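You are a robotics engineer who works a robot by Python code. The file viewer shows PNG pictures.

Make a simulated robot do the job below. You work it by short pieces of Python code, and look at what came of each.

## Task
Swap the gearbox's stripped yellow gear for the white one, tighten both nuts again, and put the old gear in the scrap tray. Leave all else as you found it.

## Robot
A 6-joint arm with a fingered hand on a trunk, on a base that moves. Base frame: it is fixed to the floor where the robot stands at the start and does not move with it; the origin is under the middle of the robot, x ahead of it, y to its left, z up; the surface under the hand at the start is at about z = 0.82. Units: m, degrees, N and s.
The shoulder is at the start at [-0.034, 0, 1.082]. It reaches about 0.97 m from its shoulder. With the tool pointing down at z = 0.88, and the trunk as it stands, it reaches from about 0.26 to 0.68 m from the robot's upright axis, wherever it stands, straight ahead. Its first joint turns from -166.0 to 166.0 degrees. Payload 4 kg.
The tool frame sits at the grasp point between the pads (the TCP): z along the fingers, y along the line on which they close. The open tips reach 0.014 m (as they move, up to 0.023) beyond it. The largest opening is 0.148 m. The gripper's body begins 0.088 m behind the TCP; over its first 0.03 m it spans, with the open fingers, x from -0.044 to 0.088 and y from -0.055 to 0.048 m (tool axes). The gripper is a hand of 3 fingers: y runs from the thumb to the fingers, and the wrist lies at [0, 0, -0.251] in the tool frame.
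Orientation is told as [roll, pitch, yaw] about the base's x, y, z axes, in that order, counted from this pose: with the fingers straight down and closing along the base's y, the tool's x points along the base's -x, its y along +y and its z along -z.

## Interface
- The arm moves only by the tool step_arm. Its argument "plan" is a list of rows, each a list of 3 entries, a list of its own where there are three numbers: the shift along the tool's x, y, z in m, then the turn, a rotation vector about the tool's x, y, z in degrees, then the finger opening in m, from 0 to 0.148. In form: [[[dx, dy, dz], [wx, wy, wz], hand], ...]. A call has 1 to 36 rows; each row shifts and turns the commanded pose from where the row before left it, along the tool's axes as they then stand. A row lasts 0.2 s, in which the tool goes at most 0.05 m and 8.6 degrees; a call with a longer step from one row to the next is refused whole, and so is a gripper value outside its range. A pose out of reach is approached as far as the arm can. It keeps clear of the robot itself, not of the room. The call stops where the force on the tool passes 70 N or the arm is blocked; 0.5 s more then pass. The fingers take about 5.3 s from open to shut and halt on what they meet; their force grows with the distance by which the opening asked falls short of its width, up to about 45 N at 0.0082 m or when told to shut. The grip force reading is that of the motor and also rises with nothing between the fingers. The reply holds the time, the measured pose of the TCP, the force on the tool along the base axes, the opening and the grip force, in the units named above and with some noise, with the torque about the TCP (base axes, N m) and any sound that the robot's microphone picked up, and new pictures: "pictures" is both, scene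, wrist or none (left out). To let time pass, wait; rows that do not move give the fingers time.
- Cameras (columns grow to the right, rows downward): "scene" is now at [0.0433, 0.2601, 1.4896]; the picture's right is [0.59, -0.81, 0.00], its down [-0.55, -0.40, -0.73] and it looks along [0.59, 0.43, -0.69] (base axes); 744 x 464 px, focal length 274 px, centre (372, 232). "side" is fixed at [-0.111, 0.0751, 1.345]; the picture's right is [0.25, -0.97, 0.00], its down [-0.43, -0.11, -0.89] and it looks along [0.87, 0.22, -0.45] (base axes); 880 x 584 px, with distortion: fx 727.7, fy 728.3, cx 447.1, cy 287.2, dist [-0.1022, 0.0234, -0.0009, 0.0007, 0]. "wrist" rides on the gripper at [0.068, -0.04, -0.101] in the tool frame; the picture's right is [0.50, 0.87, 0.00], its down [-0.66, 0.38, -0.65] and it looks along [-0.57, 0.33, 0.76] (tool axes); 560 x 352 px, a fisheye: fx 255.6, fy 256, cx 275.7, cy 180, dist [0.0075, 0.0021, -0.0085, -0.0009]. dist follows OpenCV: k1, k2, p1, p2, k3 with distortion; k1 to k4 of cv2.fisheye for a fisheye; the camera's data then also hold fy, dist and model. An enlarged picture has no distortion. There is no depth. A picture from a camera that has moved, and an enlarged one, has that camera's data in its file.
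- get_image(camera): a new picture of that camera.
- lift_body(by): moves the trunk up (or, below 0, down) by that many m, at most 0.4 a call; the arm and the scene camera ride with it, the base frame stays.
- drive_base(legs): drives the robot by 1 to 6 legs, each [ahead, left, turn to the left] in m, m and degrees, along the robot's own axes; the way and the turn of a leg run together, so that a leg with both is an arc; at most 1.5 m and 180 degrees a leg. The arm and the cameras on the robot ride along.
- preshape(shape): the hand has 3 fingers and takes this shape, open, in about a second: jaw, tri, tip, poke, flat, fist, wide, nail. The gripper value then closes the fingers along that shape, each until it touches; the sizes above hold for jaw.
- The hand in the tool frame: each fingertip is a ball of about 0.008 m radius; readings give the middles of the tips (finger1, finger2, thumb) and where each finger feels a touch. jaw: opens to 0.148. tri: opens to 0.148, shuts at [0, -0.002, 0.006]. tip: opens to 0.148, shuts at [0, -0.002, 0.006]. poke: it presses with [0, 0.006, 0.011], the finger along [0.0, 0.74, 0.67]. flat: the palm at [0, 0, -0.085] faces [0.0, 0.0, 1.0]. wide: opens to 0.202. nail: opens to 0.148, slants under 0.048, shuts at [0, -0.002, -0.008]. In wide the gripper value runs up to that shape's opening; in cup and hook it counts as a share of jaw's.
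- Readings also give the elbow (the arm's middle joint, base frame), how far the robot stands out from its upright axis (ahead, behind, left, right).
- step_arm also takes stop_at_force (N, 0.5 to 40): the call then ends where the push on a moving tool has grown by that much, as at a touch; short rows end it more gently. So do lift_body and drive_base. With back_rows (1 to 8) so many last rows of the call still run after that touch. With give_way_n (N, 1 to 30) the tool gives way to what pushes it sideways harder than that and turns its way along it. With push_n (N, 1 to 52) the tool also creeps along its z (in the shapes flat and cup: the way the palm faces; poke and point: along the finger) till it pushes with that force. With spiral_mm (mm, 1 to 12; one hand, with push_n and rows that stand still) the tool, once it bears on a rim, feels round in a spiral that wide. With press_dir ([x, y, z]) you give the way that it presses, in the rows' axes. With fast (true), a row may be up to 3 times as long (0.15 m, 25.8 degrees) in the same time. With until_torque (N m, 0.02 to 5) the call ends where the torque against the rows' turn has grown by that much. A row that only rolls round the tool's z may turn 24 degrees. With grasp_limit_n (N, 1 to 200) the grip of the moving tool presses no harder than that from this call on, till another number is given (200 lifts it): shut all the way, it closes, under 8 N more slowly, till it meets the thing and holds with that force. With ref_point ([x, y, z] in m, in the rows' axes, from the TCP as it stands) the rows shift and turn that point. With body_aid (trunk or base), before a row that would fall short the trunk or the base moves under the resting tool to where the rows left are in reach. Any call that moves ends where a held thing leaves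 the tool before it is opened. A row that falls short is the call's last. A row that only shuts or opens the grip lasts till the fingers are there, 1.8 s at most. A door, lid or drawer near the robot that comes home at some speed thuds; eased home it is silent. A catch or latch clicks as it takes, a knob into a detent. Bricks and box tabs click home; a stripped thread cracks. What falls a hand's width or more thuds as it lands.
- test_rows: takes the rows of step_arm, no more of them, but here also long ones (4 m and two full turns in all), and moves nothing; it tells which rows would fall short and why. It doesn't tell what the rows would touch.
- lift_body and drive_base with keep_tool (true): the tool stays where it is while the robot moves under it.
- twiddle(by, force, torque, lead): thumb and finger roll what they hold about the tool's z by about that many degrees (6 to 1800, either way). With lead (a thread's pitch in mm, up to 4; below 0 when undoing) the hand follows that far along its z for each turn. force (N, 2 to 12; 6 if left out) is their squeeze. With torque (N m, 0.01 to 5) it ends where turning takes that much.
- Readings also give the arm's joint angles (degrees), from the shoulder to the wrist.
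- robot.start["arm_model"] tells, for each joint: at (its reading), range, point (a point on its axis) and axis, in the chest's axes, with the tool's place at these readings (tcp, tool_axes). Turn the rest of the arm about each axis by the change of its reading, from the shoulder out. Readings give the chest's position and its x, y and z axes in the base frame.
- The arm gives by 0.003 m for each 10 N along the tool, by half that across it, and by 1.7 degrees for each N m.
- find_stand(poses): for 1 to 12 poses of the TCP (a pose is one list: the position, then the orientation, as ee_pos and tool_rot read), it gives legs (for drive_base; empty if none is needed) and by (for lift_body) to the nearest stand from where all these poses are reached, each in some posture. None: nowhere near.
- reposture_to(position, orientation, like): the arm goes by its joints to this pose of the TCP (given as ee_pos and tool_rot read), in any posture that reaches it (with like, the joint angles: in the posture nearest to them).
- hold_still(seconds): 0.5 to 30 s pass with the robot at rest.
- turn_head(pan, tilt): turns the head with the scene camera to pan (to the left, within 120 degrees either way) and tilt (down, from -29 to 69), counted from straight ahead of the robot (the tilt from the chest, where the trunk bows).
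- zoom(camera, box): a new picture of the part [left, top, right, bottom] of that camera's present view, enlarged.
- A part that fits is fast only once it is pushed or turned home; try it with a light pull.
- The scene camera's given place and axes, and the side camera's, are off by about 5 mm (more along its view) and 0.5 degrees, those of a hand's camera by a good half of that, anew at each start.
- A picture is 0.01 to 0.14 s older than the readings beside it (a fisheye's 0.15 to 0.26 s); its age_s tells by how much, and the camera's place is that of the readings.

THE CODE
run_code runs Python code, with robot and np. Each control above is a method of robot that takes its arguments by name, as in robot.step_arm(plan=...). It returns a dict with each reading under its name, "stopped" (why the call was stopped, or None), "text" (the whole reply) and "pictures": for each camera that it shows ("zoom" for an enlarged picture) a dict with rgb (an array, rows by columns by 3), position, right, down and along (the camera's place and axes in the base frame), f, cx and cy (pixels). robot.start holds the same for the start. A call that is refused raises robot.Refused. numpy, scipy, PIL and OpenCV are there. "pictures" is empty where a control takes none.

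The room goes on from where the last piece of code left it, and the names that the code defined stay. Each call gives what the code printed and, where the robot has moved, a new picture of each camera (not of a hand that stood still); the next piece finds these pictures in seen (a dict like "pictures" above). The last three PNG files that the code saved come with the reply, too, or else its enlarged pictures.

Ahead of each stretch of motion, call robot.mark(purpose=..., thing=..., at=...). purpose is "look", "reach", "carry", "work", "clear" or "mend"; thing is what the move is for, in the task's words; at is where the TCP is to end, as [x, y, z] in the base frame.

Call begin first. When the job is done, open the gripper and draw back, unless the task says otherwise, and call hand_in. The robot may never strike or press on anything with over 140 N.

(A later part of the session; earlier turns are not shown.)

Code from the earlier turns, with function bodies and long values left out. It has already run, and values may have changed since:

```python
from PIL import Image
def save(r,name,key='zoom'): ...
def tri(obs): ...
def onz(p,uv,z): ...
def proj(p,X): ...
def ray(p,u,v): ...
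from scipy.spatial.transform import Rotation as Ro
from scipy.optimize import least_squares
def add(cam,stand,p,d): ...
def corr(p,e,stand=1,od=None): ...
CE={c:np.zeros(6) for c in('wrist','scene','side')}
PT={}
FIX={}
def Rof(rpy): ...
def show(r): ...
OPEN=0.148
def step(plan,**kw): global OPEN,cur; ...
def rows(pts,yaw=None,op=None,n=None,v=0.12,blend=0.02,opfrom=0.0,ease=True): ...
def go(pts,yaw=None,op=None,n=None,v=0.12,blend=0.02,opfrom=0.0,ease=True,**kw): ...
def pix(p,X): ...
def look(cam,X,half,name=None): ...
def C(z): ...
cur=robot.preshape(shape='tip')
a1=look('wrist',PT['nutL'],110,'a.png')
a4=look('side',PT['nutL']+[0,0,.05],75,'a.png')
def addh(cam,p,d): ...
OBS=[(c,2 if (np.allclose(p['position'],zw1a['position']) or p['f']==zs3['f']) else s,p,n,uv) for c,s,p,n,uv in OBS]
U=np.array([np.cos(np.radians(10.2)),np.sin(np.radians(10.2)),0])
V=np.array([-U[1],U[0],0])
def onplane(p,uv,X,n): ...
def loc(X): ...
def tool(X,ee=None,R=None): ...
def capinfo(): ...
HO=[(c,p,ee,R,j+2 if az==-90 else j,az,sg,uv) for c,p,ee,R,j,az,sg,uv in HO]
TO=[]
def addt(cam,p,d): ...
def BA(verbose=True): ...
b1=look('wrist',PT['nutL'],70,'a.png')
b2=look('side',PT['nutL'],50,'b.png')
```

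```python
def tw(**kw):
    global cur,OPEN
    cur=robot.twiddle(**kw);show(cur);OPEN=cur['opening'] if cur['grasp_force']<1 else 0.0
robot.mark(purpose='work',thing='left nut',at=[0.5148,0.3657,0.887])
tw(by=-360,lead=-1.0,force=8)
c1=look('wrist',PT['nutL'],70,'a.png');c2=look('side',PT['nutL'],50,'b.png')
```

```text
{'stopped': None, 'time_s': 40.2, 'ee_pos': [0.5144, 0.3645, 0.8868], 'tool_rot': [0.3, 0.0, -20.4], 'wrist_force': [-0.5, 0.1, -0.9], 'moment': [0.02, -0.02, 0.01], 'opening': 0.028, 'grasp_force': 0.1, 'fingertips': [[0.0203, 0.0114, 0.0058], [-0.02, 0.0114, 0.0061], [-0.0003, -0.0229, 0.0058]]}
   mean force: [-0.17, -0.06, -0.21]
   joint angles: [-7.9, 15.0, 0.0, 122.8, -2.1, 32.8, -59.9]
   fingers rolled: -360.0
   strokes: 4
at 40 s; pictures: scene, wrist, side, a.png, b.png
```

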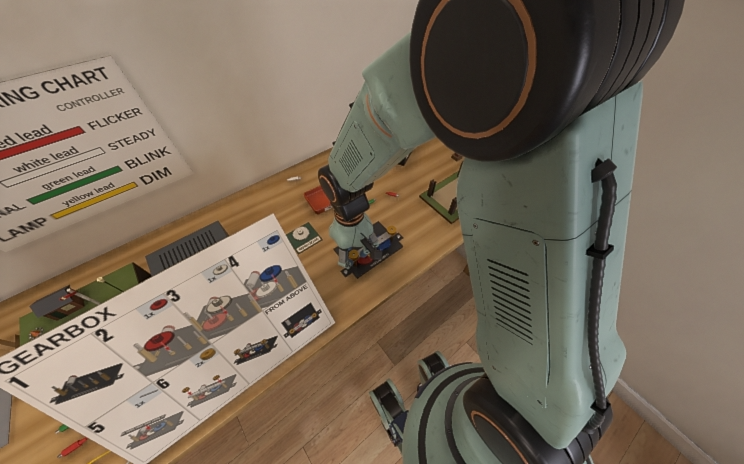

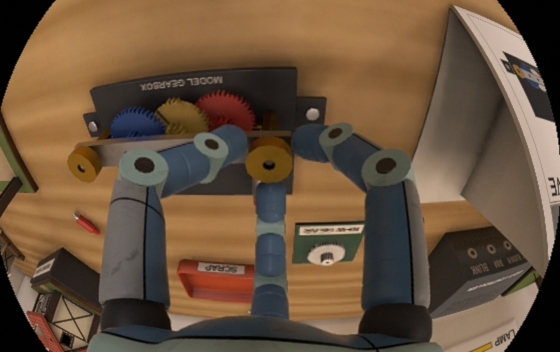

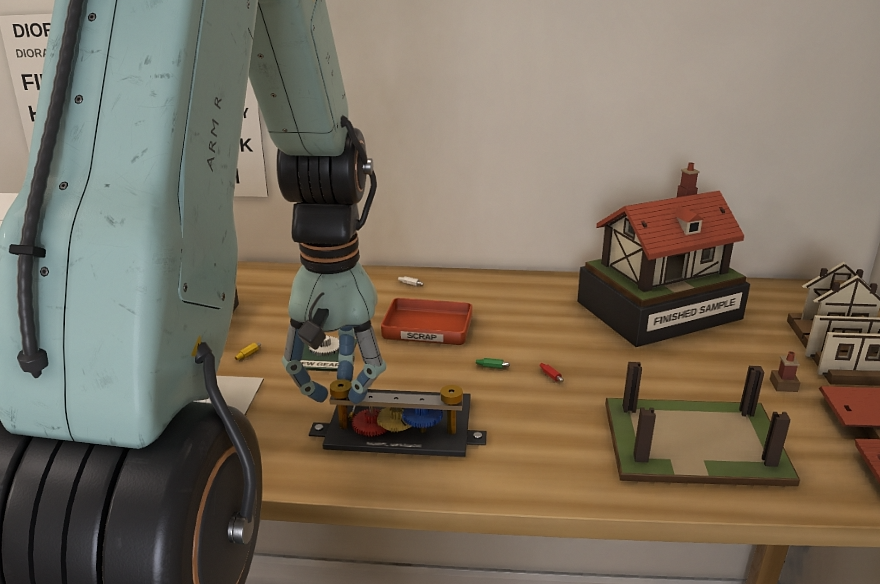

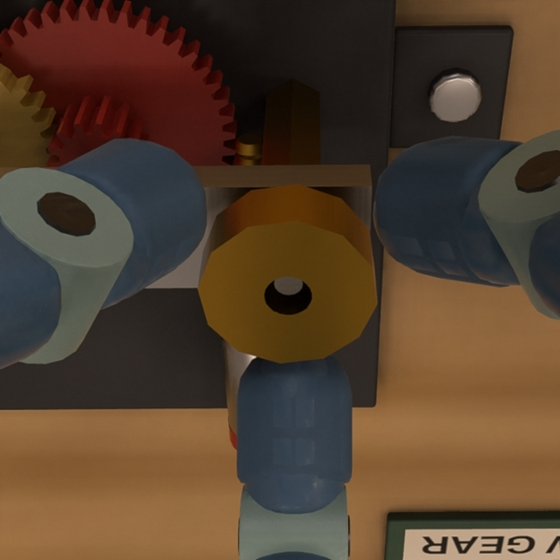

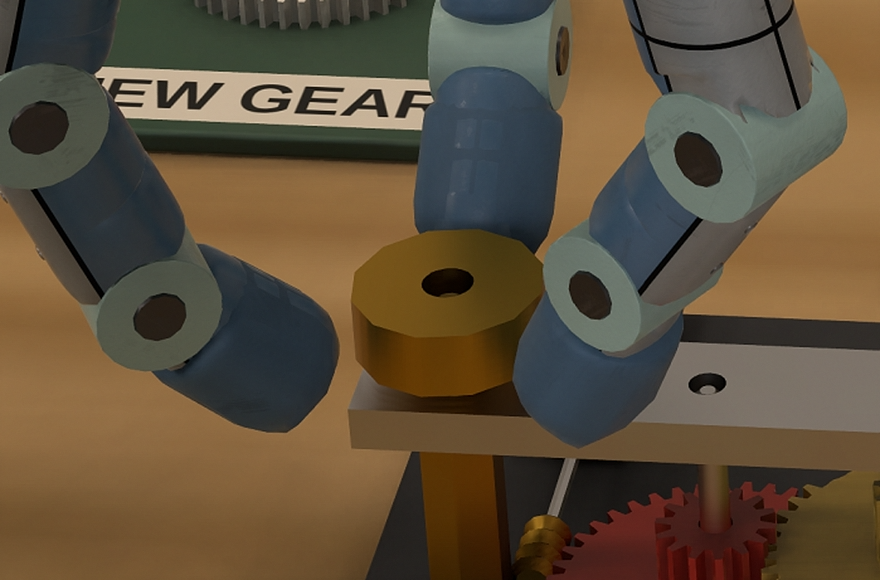

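```python
tw(by=-1800,lead=-1.0,force=6)
c1=look('wrist',PT['nutL']+[0,0,.005],70,'a.png');c2=look('side',PT['nutL'],50,'b.png')
```

```text
{'stopped': 'it has come off its thread and is still held', 'time_s': 89.6, 'ee_pos': [0.5143, 0.3647, 0.8941], 'tool_rot': [0.1, -0.6, 70.7], 'wrist_force': [0.5, 0.2, -0.9], 'moment': [0.01, 0.0, -0.01], 'opening': 0.0221, 'grasp_force': 6.0, 'fingertips': [[0.0167, 0.0091, 0.0058], [-0.0151, 0.0073, 0.0049], [0.0002, -0.0178, 0.0055]]}
   touch: [[0.011, 0.0047, 0.0047], [-0.0117, 0.0048, 0.0047], [0.0006, -0.012, 0.0046]]
   joint angles: [-7.7, 14.1, 0.0, 122.8, -1.3, 33.6, -151.9]
   fingers rolled: -810.0
   strokes: 6
   stopped: it has come off its thread and is still held
at 90 s; pictures: scene, wrist, side, a.png, b.png
```

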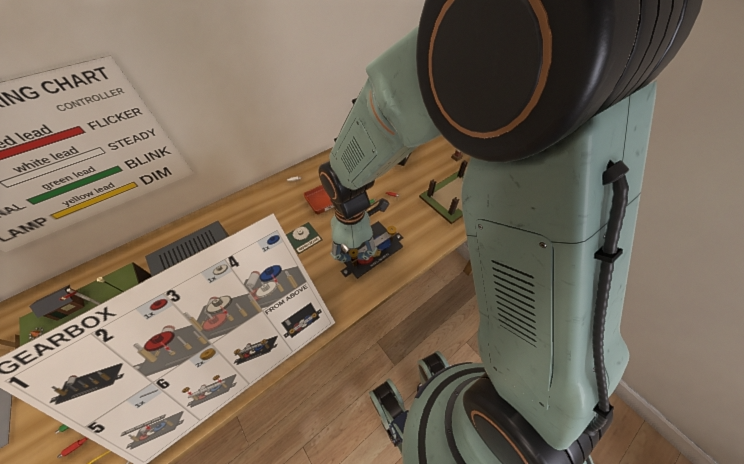

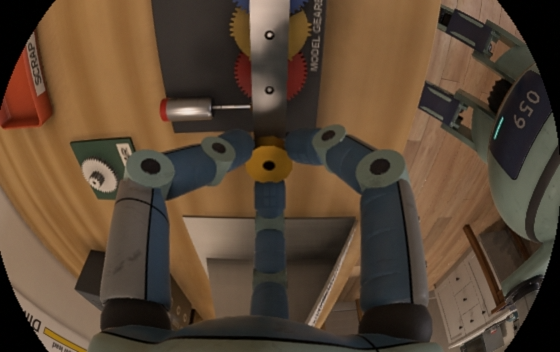

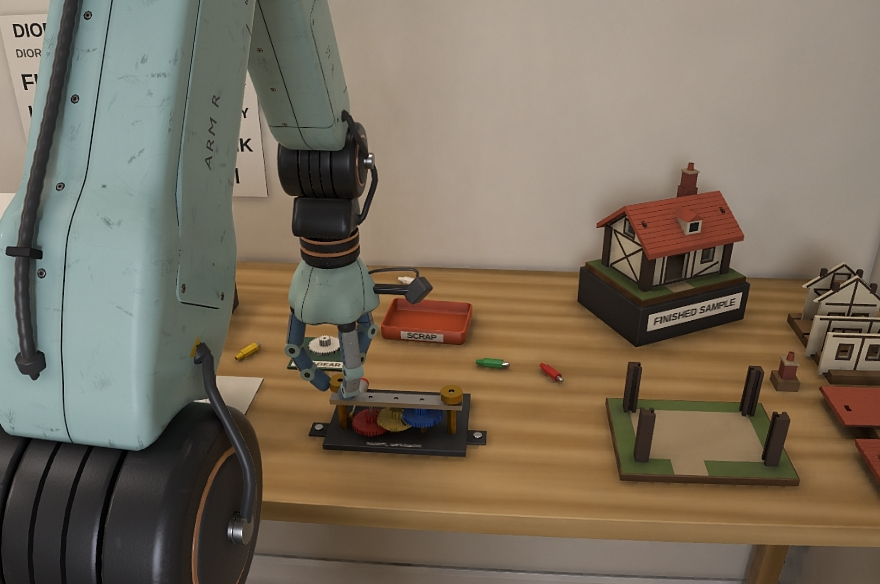

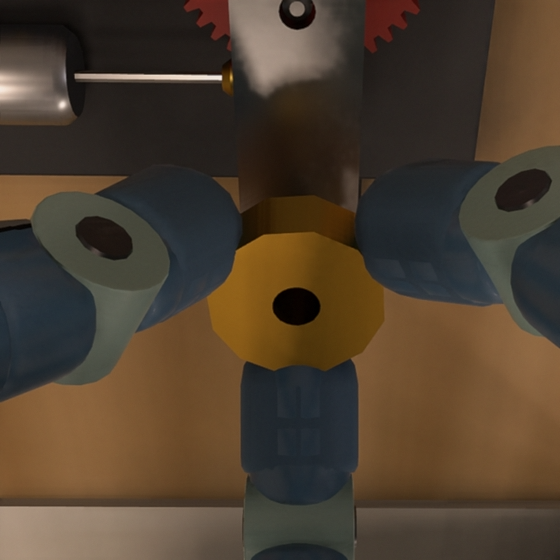

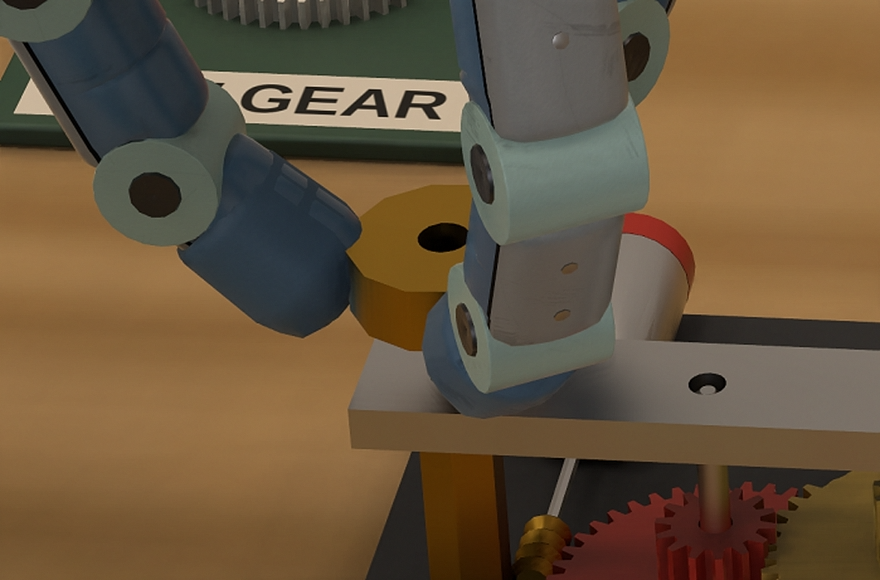

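```python
c3=look('wrist',PT['h2'],75,'c.png');c4=look('wrist',PT['W'],40,'d.png')
H2=np.array([0.5259,0.3038,0]);PL=H2+0.115*U+0.045*V;PR=H2+0.115*U-0.055*V
def at(p,z): return [float(p[0]),float(p[1]),float(z)]
robot.mark(purpose='carry',thing='left nut',at=at(PL,0.836))
e=np.array(cur['ee_pos'])
go([at(e,0.906)],n=3,op=0.0)
go([at(e,0.925),at(PL,0.915),at(PL,0.846)],yaw=-20,op=0.0,n=17,blend=0.04)
d1=look('wrist',at(PL,0.842),70,'a.png');d2=look('side',PT['nutL'],50,'b.png')
```

```text
{'stopped': 'stopped in row 3: the held thing left the tool; the commanded pose is now the measured one', 'time_s': 90.6, 'ee_pos': [0.5127, 0.3653, 0.9062], 'tool_rot': [0.1, -0.6, 70.7], 'wrist_force': [0.4, 0.1, 0.2], 'moment': [-0.02, 0.01, -0.01], 'opening': 0.0149, 'grasp_force': 0.0, 'fingertips': [[0.01, 0.0061, 0.0036], [-0.0094, 0.0052, 0.0036], [-0.0004, -0.0135, 0.0048]]}
   joint angles: [-7.7, 12.6, 0.0, 122.4, -1.3, 35.5, -151.9]
   joints allow a turn about the tool's z of: [320.0, -20.0]
   stopped in row 3: the held thing left the tool; the commanded pose is now the measured one
{'stopped': None, 'time_s': 94.4, 'ee_pos': [0.6316, 0.3677, 0.8464], 'tool_rot': [-0.3, -0.1, -20.0], 'wrist_force': [0.0, 0.3, 0.3], 'moment': [0.0, 0.04, 0.03], 'opening': 0.0002, 'grasp_force': 3.1, 'fingertips': [[0.0075, 0.0023, 0.007], [-0.0061, 0.003, 0.0072], [-0.0004, -0.0082, 0.0059]]}
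   joint angles: [-6.5, 31.9, 0.0, 99.0, -2.0, 39.7, -61.9]
   joints allow a turn about the tool's z of: [230.0, -110.0]
at 94 s; pictures: scene, wrist, side, d.png, a.png, b.png
```

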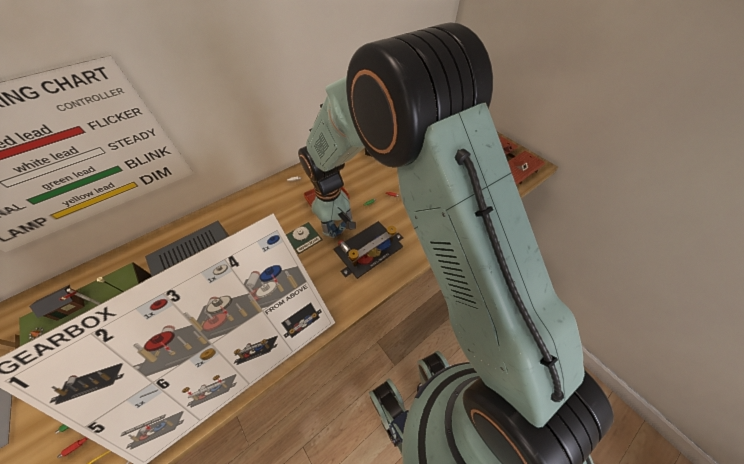

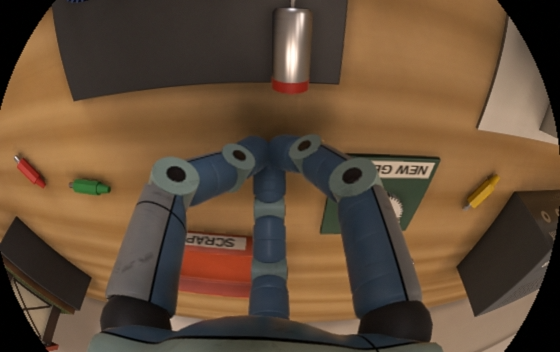

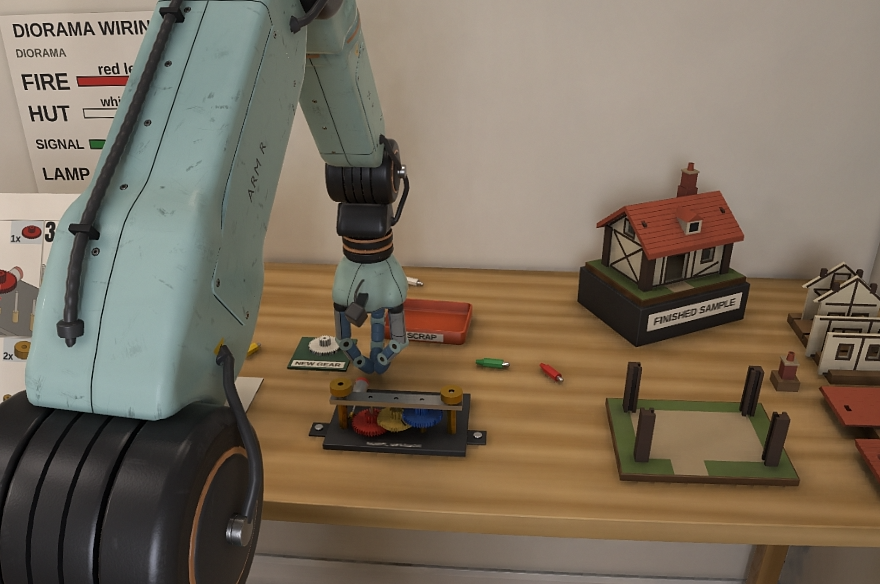

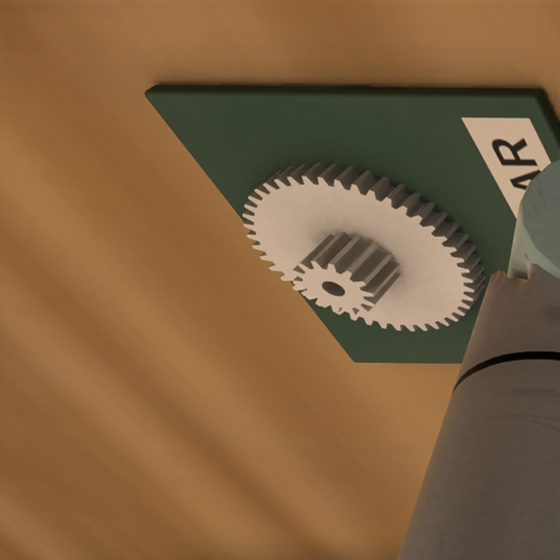

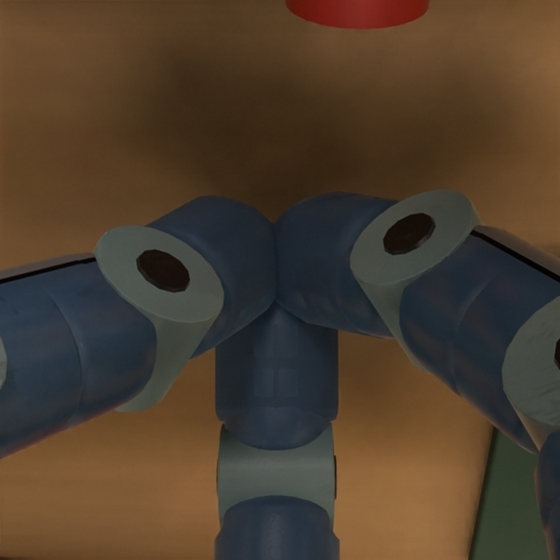

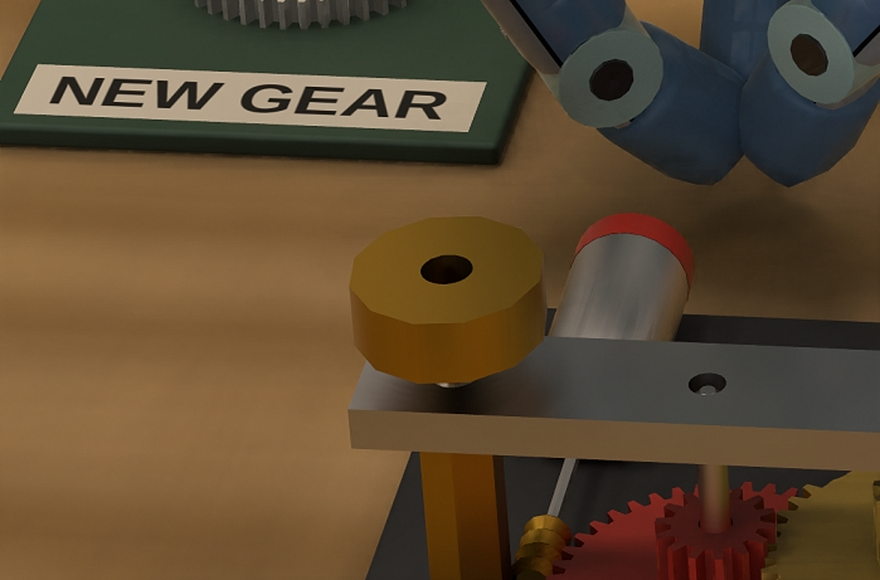

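```python
AM=robot.start['arm_model'];JI=[0,1,3,4,5,6]
def fk(q,r=None):
    r=r or cur
    p=np.array(AM['tcp']);R=np.array(AM['tool_axes']).T
    for k in range(5,-1,-1):
        j=JI[k];a=np.array(AM['axis'][j]);a=a/np.linalg.norm(a);Q=Ro.from_rotvec(a*np.radians(q[k]-AM['at'][j])).as_matrix();o=np.array(AM['point'][j])
        p=o+Q@(p-o);R=Q@R
    return CHP+CHR@p,CHR@R
CHP=np.array(cur['chest position']);CHR=Ro.from_matrix(np.array(cur['chest axes']).T).as_matrix()
def ik(p,R,q0):
    def f(q):
        a,B=fk(q);return np.r_[a-p,0.3*Ro.from_matrix(B@R.T).as_rotvec()]
    return least_squares(f,q0,method='lm').x
def qnow(): return np.array(cur['joint angles'])[JI]
CMD=[np.array(at(PL,0.846)),Rof([0,0,-20])];LOG=[]
class Stop(Exception): pass
def step(plan,ok=False,**kw):
    global cur,OPEN,CMD
    before=cur;cur=robot.step_arm(plan=plan,**kw);OPEN=plan[-1][2];show(cur)
    p,R=CMD;path=[(p,R)]
    for d,w,o in plan:
        p=p+R@np.array(d);R=R@Ro.from_rotvec(np.radians(w)).as_matrix();path.append((p,R))
    LOG.append(dict(path=path,kw=kw,r={k:v for k,v in cur.items() if k!='pictures'}))
    if cur['stopped']:
        CMD=[np.array(cur['ee_pos']),Rof(cur['tool_rot'])]
        if not ok: raise Stop(cur['stopped'])
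    else:
        CMD=[p,R];m=np.array(cur['ee_pos']);qc=ik(p,R,qnow())
        print('   err mm',(m-p)*1000,'dq',ik(m,Rof(cur['tool_rot']),qnow())-qc,'last dir',np.sign(np.round(qc-ik(*path[max(0,len(path)-3)],qnow()),3)),'chest',cur['chest position'])
    return cur
def rows(pts,yaw=None,op=None,n=None,v=0.12,blend=0.02,opfrom=0.0,ease=True):
    p0,Ra=CMD
    Rb=Ra if yaw is None else Rof([0,0,yaw] if np.isscalar(yaw) else yaw)
    P=[p0]+[np.array(p,float) for p in pts];Cc=[P[0]]
    for a,b,c in zip(P,P[1:],P[2:]):
        la,lc=np.linalg.norm(a-b),np.linalg.norm(c-b)
        s=b+(a-b)/la*min(blend,la/2);e=b+(c-b)/lc*min(blend,lc/2)
        Cc+=[(1-t)**2*s+2*t*(1-t)*b+t*t*e for t in np.linspace(0,1,9)]
    Cc=np.array(Cc+[P[-1]]);L=np.r_[0,np.cumsum(np.linalg.norm(np.diff(Cc,axis=0),axis=1))]
    w=Ro.from_matrix(Ra.T@Rb).as_rotvec()
    if n is None: n=int(max(1,np.ceil(L[-1]/v/0.2),np.ceil(np.degrees(np.linalg.norm(w))/5.5)))
    out=[];pp,Rp=p0,Ra
    for i in range(1,n+1):
        t=i/n;s=t*t*(3-2*t) if ease else t
        p=np.array([np.interp(s*L[-1],L,Cc[:,k]) for k in range(3)]);Rn=Ra@Ro.from_rotvec(w*s).as_matrix()
        o=OPEN if (op is None or t<opfrom) else op
        out.append([(Rp.T@(p-pp)).tolist(),np.degrees(Ro.from_matrix(Rp.T@Rn).as_rotvec()).tolist(),float(o)]);pp,Rp=p,Rn
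    return out
print(fk(qnow())[0],cur['ee_pos'])
NL=np.array([0.5145,0.3646,0])
robot.mark(purpose='mend',thing='left nut',at=at(NL,0.888))
go([at(PL,0.93),at(NL,0.93),at(NL,0.908)],yaw=-20,op=0.036,n=11,blend=0.03,opfrom=0.15)
d1=look('wrist',at(NL,0.8865),70,'a.png');d3=look('scene',at(NL,0.8865),35,'b.png')
Image.fromarray(c3['rgb']).save('c.png')
```

```text
[0.6317 0.3678 0.8465] [0.6316, 0.3677, 0.8464]
{'stopped': None, 'time_s': 97.1, 'ee_pos': [0.5146, 0.3665, 0.9069], 'tool_rot': [-0.3, -0.1, -20.0], 'wrist_force': [-0.1, 0.3, 0.4], 'moment': [0.02, 0.01, 0.0], 'opening': 0.0358, 'grasp_force': 0.1, 'fingertips': [[0.023, 0.0131, 0.0065], [-0.0219, 0.0129, 0.0061], [-0.0004, -0.0262, 0.0061]]}
   joint angles: [-8.3, 12.5, 0.0, 122.1, -2.6, 36.1, -59.5]
   joints allow a turn about the tool's z of: [230.0, -110.0]
   err mm [ 0.1  1.9 -1.1] dq [-0.4682  0.2078 -0.075  -0.6615 -0.0524  1.0003] last dir [ 1.  1.  1. -1. -1.  1.] chest [0.0796, 0.3087, 1.0873]
at 97 s; pictures: scene, wrist, side, a.png, b.png, c.png
```

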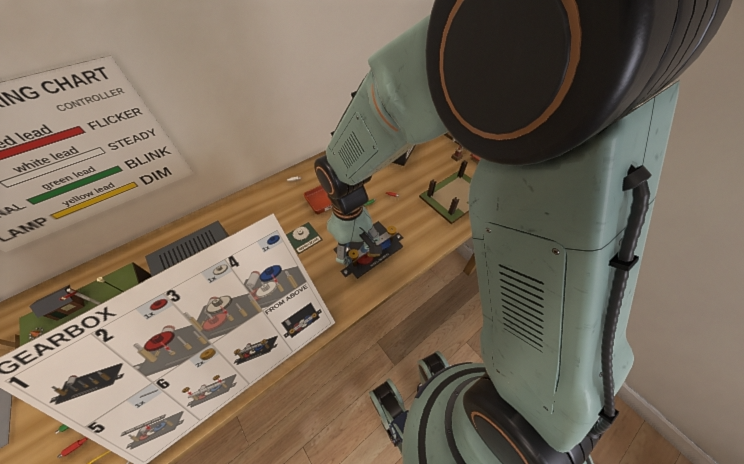

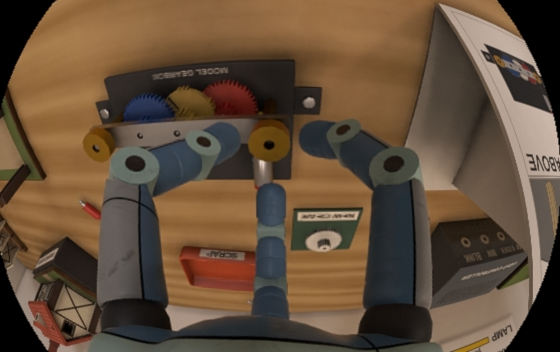

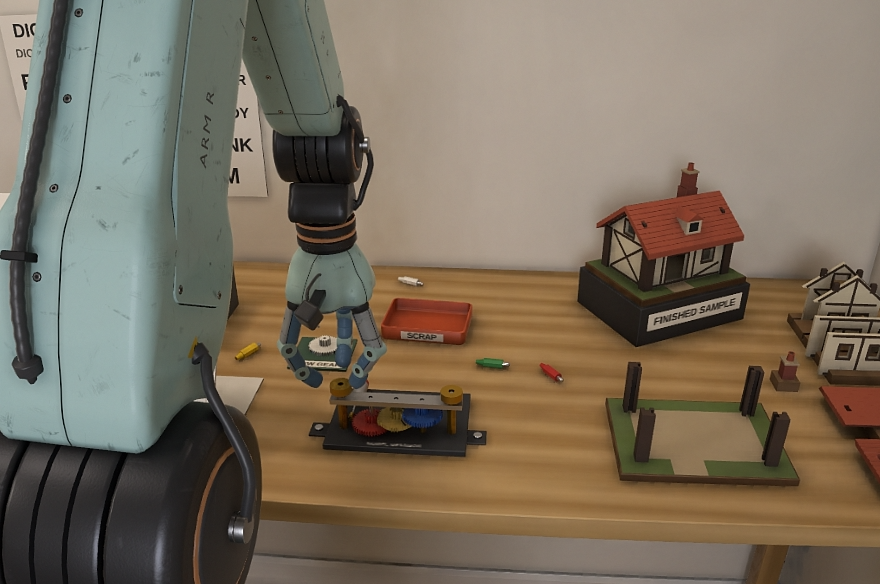

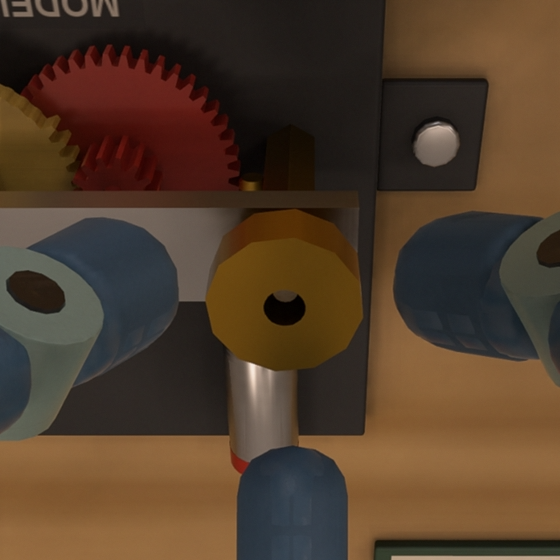

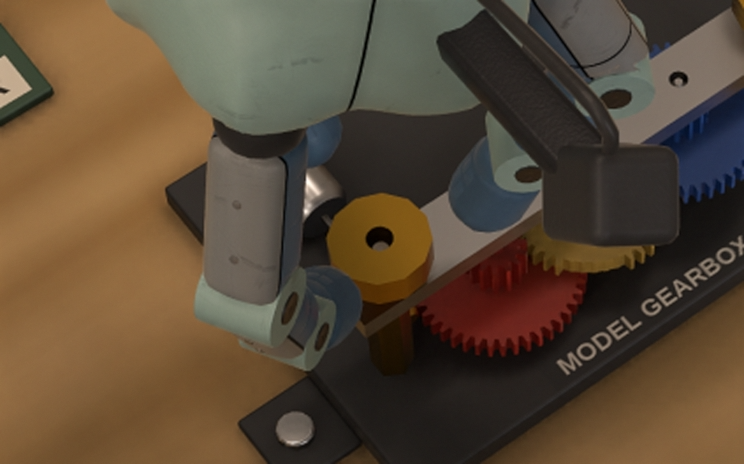

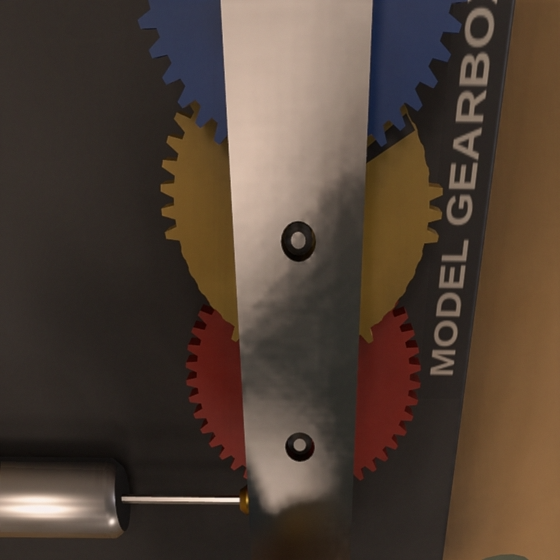

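```python
add('wrist',1,c3,{'h2':(298,241.5),'h1':(299.5,446.5)});add('wrist',1,c4,{'W':(333,288.5)});add('wrist',1,d1,{'bL':(437,145)})
for n in('h1','h2','h3'): FIX[n]=(np.array(at(PT[n],0.8703)),np.array([1,1,0.0002]))
BA()
print(tri([(C(d1),(284,307.5)),(C(d2),(446.5,269)),(C(d3),(379.5,237.5))]))
NL=PT['nutL']*[1,1,0]
go([at(NL,0.8875)],op=0.031,n=4,stop_at_force=4)
```

```text
wrist [ 2.6526 -0.4913 -2.1572] [-0.0296  0.1567 -0.1425]
scene [ 0.6848 -2.6293 -0.7291] [ 0.1419 -0.2477 -0.0665]
side [-0.8479 -2.9084  1.5857] [-0.1975 -0.3569  0.2391]
odo [-0.0002 -0.0008 -0.0006] hand [ 0.0454 -0.0093  0.0078  0.0559 -0.0422  0.0088  0.0389 -0.0137  0.0075  0.0578 -0.0425  0.0085] sway [-0.0001 -0.      0.0011] rms 0.3032978560305354 max 1.7131441844304687 tips [-0.8846  0.2855  0.053  -1.6557  1.1174  0.65    0.2506 -1.5269 -0.7961 -0.7181 -1.5207 -1.9904]
W [0.6782 0.4579 0.8383] [0.4855 0.3682 0.5423]
bL [0.5088 0.3939 0.825 ] [0.2497 0.2251 0.3753]
bR [0.5417 0.2127 0.8239] [0.3843 0.3038 0.4121]
h1 [0.5199 0.3319 0.8704] [0.2287 0.2158 0.1957]
h2 [0.5251 0.3034 0.8703] [0.2239 0.2216 0.1694]
h3 [0.5303 0.2748 0.8703] [0.2627 0.2495 0.1732]
nutL [0.5139 0.3643 0.8835] [0.2454 0.2204 0.3251]
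nutR [0.5362 0.2422 0.8828] [0.2924 0.2665 0.3168]
(array([0.5146, 0.3642, 0.8869]), [0.7, 0.5, 0.3])
{'stopped': None, 'time_s': 98.5, 'ee_pos': [0.5157, 0.3649, 0.8869], 'tool_rot': [-0.3, -0.1, -20.0], 'wrist_force': [0.0, 0.6, 0.3], 'moment': [-0.01, 0.01, 0.0], 'opening': 0.0303, 'grasp_force': 0.1, 'fingertips': [[0.0199, 0.0119, 0.0058], [-0.0201, 0.011, 0.0056], [0.0002, -0.0239, 0.0062]]}
   joint angles: [-7.9, 15.0, 0.0, 122.7, -2.7, 33.0, -59.8]
   joints allow a turn about the tool's z of: [230.0, -110.0]
   err mm [ 1.7823  0.5729 -0.6   ] dq [-0.2414  0.2943 -0.3813 -0.6335  0.1599  0.7677] last dir [ 1.  1.  1. -1. -1.  1.] chest [0.0796, 0.3087, 1.0873]
at 98 s; pictures: scene, wrist, side
```

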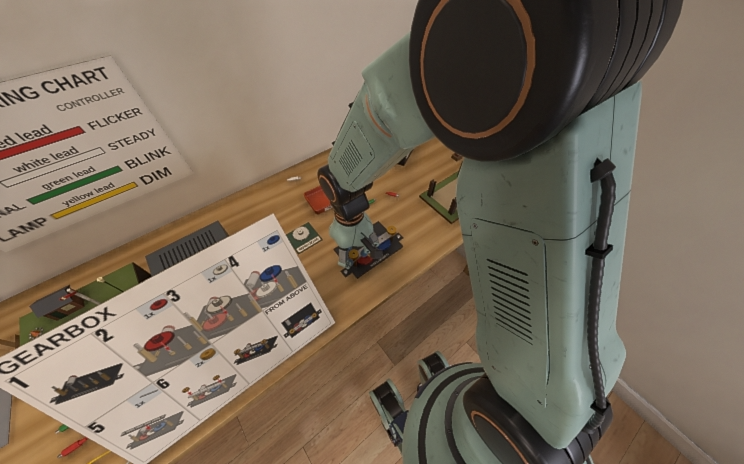

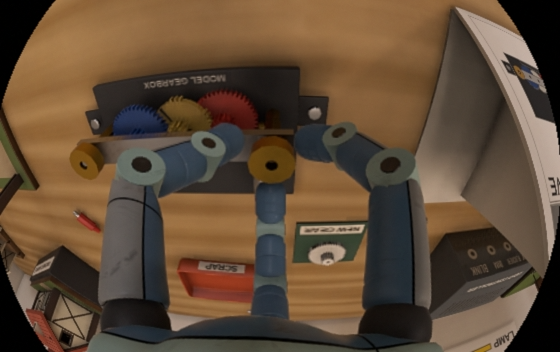

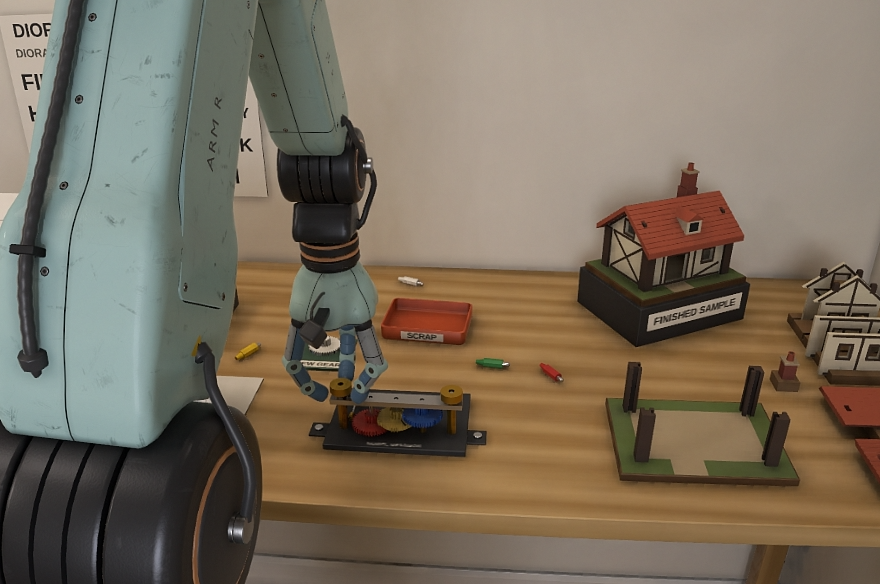

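```python
e1=look('wrist',at(NL,0.8865),70,'a.png')
print(proj(C(e1),at(NL,0.8867)),proj(C(e1),PT['bL']),e1['f'])
for c,s,p,n,uv in OBS[-8:]:
    q=corr(p,CE[c]);X=PT[n];print(c,n,(proj(q,X)-uv)*((X-q['position'])@q['along'])/p['f']*1000)
```

```text
[284.9954 289.7914] [455.1777  89.4388] 958.7
scene bL [0.265  0.2905]
scene bR [-0.1337  0.5253]
wrist nutL [0.7605 0.0716]
wrist bL [ 0.9943 -0.0165]
wrist h2 [-0.1109  0.2675]
wrist h1 [-0.1707 -0.0139]
wrist W [-0.052  -0.7737]
wrist bL [ 0.5509 -1.7131]
at 98 s; pictures: a.png
```

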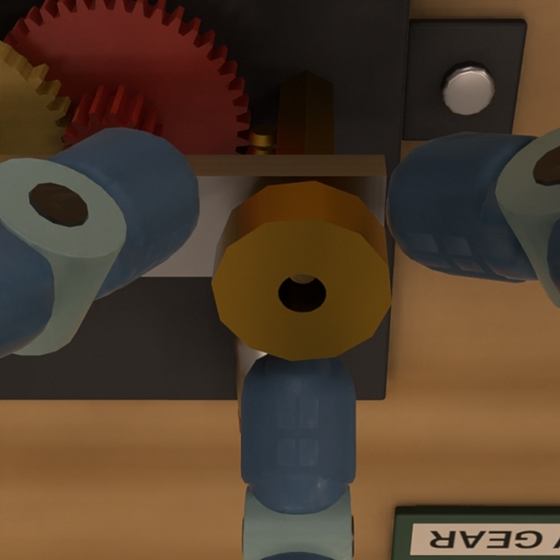

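```python
for nm,z,f2 in (('a1',a1,(280.5,449)),('b1',b1,(298,430)),('c1',c1,(299.5,430)),('d1',d1,(292.5,520)),('e1',e1,(298.5,440))):
    R=Rof(z['rot']);print(nm,z['ee'],z['rot'],tool(z['position'],z['ee'],R),R.T@z['along'],R.T@z['right'],'f2 dir',(f2[0]-z['cx'])/z['f'],z['f'],z['cx'],z['cy'],z['age_s'])
e2=look('side',PT['nutL'],50,'b.png');e3=look('scene',at(NL,0.8865),35,'c.png')
e1=look('wrist',at(NL,0.8865),70,'a.png')
print(proj(C(e3),at(NL,0.8867)),proj(C(e3),PT['bL']),proj(C(d3),at(NL,0.8867)),proj(C(d3),PT['bL']))
```

```text
a1 [0.5139 0.3637 0.9161] [0.1, 0.0, -19.8] [ 0.0681 -0.039  -0.1024] [-0.5652  0.325   0.7583] [0.4999 0.8661 0.0015] f2 dir -0.019430296170533882 530.1 290.8 401.8 0.238
b1 [0.5148 0.3657 0.886 ] [0.1, 0.0, -20.3] [ 0.0686 -0.0395 -0.1039] [-0.5662  0.326   0.7571] [0.5003 0.8659 0.0012] f2 dir -0.019260965141840235 955.3 316.4 359.1 0.219
c1 [0.5143 0.3647 0.8941] [0.1, -0.6, 70.7] [ 0.0694 -0.0388 -0.102 ] [-0.5639  0.3266  0.7585] [0.5015 0.8652 0.0003] f2 dir -0.022296660734847706 955.3 320.8 359.4 0.22
d1 [0.5146 0.3665 0.9069] [-0.3, -0.1, -20.0] [ 0.067  -0.041  -0.1023] [-0.5666  0.3286  0.7556] [ 0.4997  0.8662 -0.002 ] f2 dir -0.016563368241077153 935.8 308.0 435.8 0.224
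e1 [0.5157 0.3649 0.8869] [-0.3, -0.1, -20.0] [ 0.0701 -0.0397 -0.1032] [-0.5651  0.3305  0.756 ] [ 0.5019  0.8649 -0.0029] f2 dir -0.018879732971732576 958.7 316.6 346.6 0.208
[379.8305 239.6036] [295.3637 428.9916] [379.7733 239.4031] [295.3275 428.7988]
at 98 s; pictures: b.png, c.png, a.png
```

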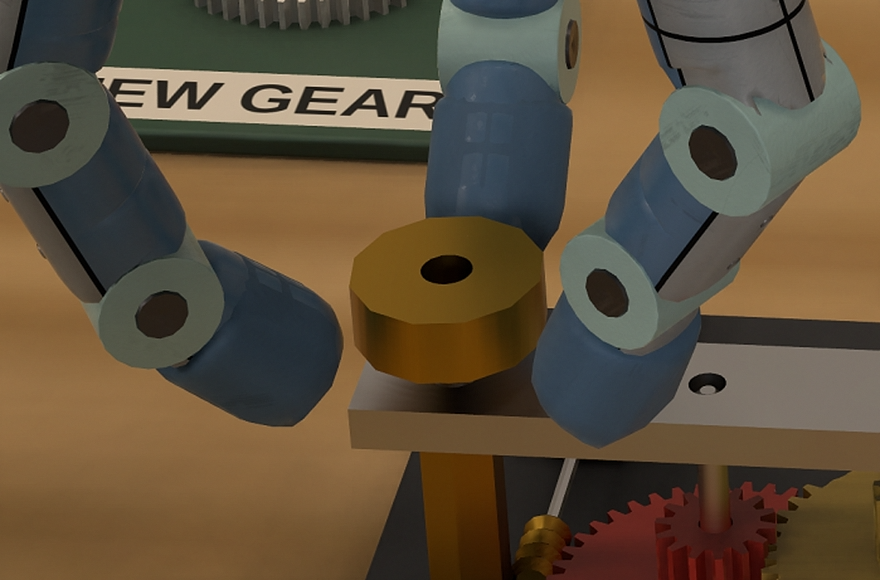

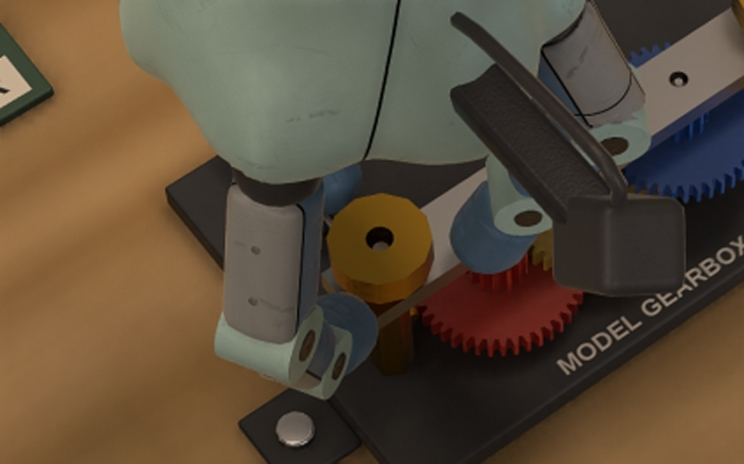

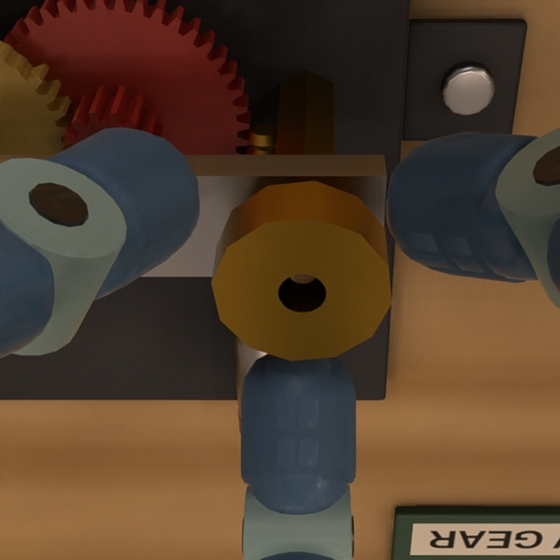

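```python
MP=np.array([0.068,-0.04,-0.101]);MR=np.array([[0.5,0.866,0],[-0.655,0.378,-0.654],[-0.566,0.327,0.757]]).T
u_,_,vt_=np.linalg.svd(MR);MR=u_@vt_
def rebuild(p,ee=None,rot=None):
    ee=p['ee'] if ee is None else np.array(ee);rot=p['rot'] if rot is None else rot
    R=Rof(rot);M=R@MR;p.update(position=ee+R@MP,right=M[:,0],down=M[:,1],along=M[:,2],ee=ee,rot=rot);return p
known=[((0.4139,0.0832,1.0867),[0,0,0]),((0.5574,0.3925,1.0877),[0,0,0.2]),((0.5139,0.3637,0.9161),[0.1,0,-19.8])]
def rb(p):
    if 'ee' in p: return rebuild(p)
    k=min(known,key=lambda k:np.linalg.norm(np.array(k[0])+Rof(k[1])@MP-p['position']));return rebuild(p,*k)
add('wrist',1,e1,{'bL':(468.5,91),'nutL3':(302,293)});add('wrist',1,d1,{'nutL3':(284,307.5)});add('side',1,d2,{'nutL3':(446.5,269)});add('scene',1,d3,{'nutL3':(379.5,237.5),'bL':(295,428)})
add('wrist',1,b1,{'nutL':(287,297),'bL':(456.5,105)});add('side',1,b2,{'nutL':(448,288.5),'h1':(707,383.5)})
for o in OBS:
    if o[0]=='wrist': rb(o[2])
for o in HO+TO:
    if o[0]=='wrist': rb(o[1])
BA()
for c,s,p,n,uv in OBS[-16:]:
    q=corr(p,CE[c]);X=PT[n];print(c,n,(proj(q,X)-uv)*((X-q['position'])@q['along'])/p['f']*1000)
_look=look
def look(cam,X,half,name=None):
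    z=_look(cam,X,half,name)
    return rebuild(z) if cam=='wrist' else z
```

```text
wrist [ 3.6783 -0.1458 -2.2653] [-0.1221  0.2127  0.0211]
scene [ 0.7777 -1.7461 -0.3667] [ 0.1895 -0.3143 -0.1122]
side [-0.212  -1.4737  4.3222] [-0.1219 -0.4717  0.2865]
odo [-0.     -0.0001 -0.0015] hand [ 0.0457 -0.0091  0.0076  0.0562 -0.042   0.0087  0.0384 -0.0134  0.0077  0.0572 -0.0421  0.0086] sway [ 0.001  -0.0009 -0.0007] rms 0.3374441862969396 max 1.2766952186920106 tips [-1.214   0.3725 -0.3587 -1.3999  0.4579  0.9167  0.7687 -1.4852 -0.1067 -0.7258 -0.8522 -1.977 ]
W [0.6789 0.4592 0.8379] [0.545  0.4208 0.5236]
bL [0.5089 0.3949 0.8253] [0.2391 0.2144 0.3473]
bR [0.5416 0.2138 0.8241] [0.4994 0.3021 0.541 ]
h1 [0.52   0.3329 0.8704] [0.234  0.2108 0.1855]
h2 [0.5251 0.3044 0.8703] [0.2313 0.2088 0.1676]
h3 [0.5302 0.2758 0.8703] [0.2747 0.2434 0.1712]
nutL [0.514  0.3652 0.8836] [0.2407 0.1964 0.3105]
nutL3 [0.5146 0.3657 0.8866] [0.7183 0.4633 0.856 ]
nutR [0.536  0.2431 0.8829] [0.3094 0.2618 0.3197]
wrist nutL [-0.1379  0.7381]
wrist bL [0.3507 0.31  ]
wrist h2 [ 0.066 -0.073]
wrist h1 [-0.0071 -0.2348]
wrist W [-0.2562 -0.501 ]
wrist bL [-0.7826 -0.8263]
wrist bL [-0.5219 -0.9585]
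wrist nutL3 [-0.5656 -0.1505]
wrist nutL3 [-0.535   0.0511]
side nutL3 [-0.2682 -0.1399]
scene nutL3 [-0.8365  0.2232]
scene bL [-0.2233  0.1006]
wrist nutL [ 0.1461 -0.1799]
wrist bL [ 0.2107 -0.3171]
side nutL [0.0079 0.2438]
side h1 [0.0281 0.0644]
at 98 s; pictures: none, as the robot has not moved
```

```python
def rel(d,op=None,rot=0): return [(CMD[1].T@np.array(d,float)).tolist(),[0,0,rot],OPEN if op is None else op]
ZR=lambda op:[[0,0,0],[0,0,0],op]
step([rel([-0.0012,0.0008,0.0005],0.0),ZR(0.0),ZR(0.0),ZR(0.0)],grasp_limit_n=15)
f1=look('wrist',at(NL,0.8865),70,'a.png');f2=look('side',PT['nutL'],50,'b.png')
```

```text
{'stopped': None, 'time_s': 99.7, 'ee_pos': [0.5137, 0.3645, 0.888], 'tool_rot': [-0.3, -0.1, -20.0], 'wrist_force': [1.0, -0.4, -0.6], 'moment': [-0.09, -0.04, -0.02], 'opening': 0.0169, 'grasp_force': 10.5, 'fingertips': [[0.0151, 0.0086, 0.0063], [-0.016, 0.0087, 0.0064], [-0.0005, -0.0163, 0.0061]]}
   mean force: [0.3, -0.37, 0.1]
   touch: [[0.0109, 0.0054, 0.0062], [-0.0122, 0.0059, 0.006], [0.0001, -0.0114, 0.0056]]
   joint angles: [-8.1, 14.8, 0.0, 122.9, -2.8, 33.0, -59.6]
   joints allow a turn about the tool's z of: [230.0, -110.0]
   err mm [ 0.9823 -0.6271  0.    ] dq [-0.0877  0.1171 -0.2131 -0.5875  0.1645  0.5773] last dir [0. 0. 0. 0. 0. 0.] chest [0.0796, 0.3086, 1.0873]
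at 100 s; pictures: scene, wrist, side, a.png, b.png
```

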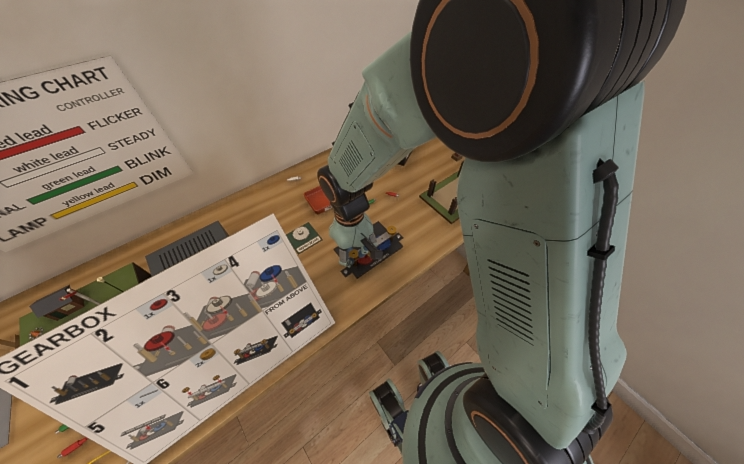

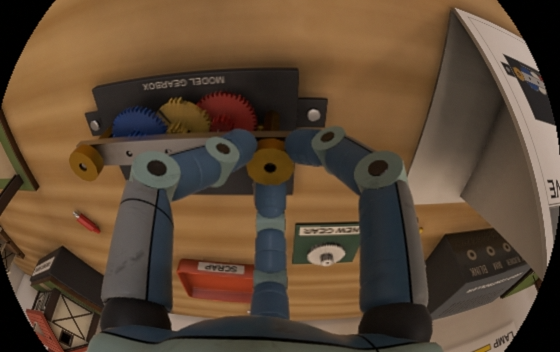

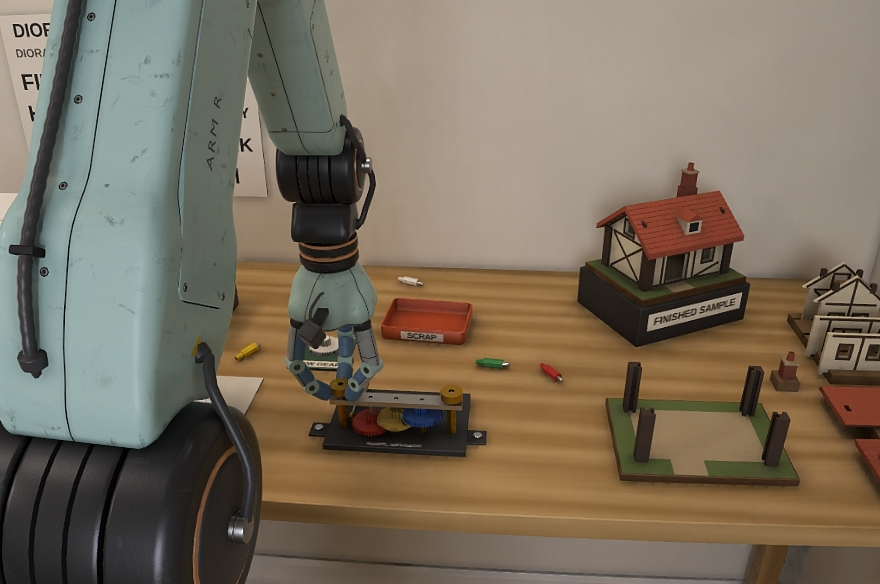

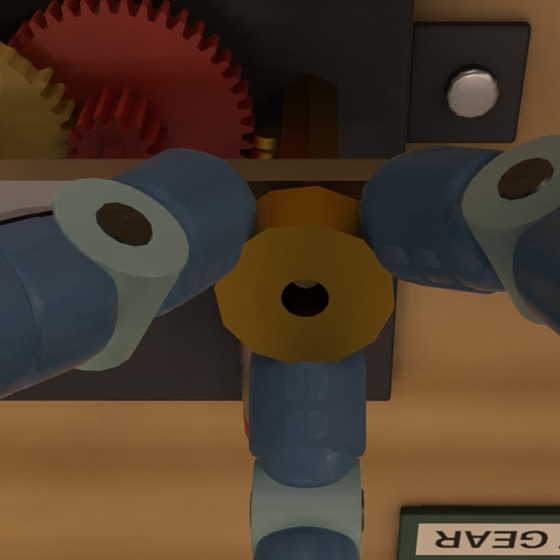

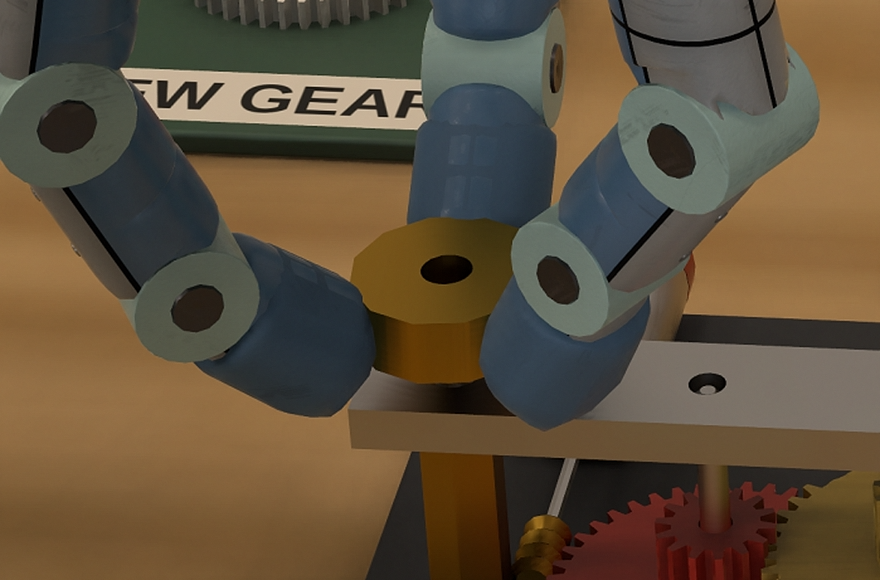

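```python
robot.mark(purpose='carry',thing='left nut',at=at(PL,0.836))
step([rel([0,0,0.003])]*4,stop_at_force=6,ok=True)
f1=look('wrist',at(NL,0.8985),70,'a.png');f2=look('side',PT['nutL'],50,'b.png')
```

```text
{'stopped': "stopped in row 3: the force on the tool changed by as much as was asked; the commanded pose now lies on the row's line, as far along as the tool got", 'time_s': 100.7, 'ee_pos': [0.5141, 0.3645, 0.8894], 'tool_rot': [-0.3, -0.1, -20.0], 'wrist_force': [0.2, -0.6, -0.7], 'moment': [0.01, -0.03, 0.0], 'opening': 0.0184, 'grasp_force': 14.9, 'fingertips': [[0.0148, 0.0092, 0.0053], [-0.0142, 0.0091, 0.006], [-0.0005, -0.0163, 0.0061]]}
   touch: [[0.0119, 0.0054, 0.0049], [-0.011, 0.0057, 0.0063], [-0.0001, -0.0105, 0.0061]]
   joint angles: [-8.0, 14.7, 0.0, 122.8, -2.7, 33.1, -59.6]
   joints allow a turn about the tool's z of: [230.0, -110.0]
   stopped in row 3: the force on the tool changed by as much as was asked; the commanded pose now lies on the row's line, as far along as the tool got
at 101 s; pictures: scene, wrist, side, a.png, b.png
```

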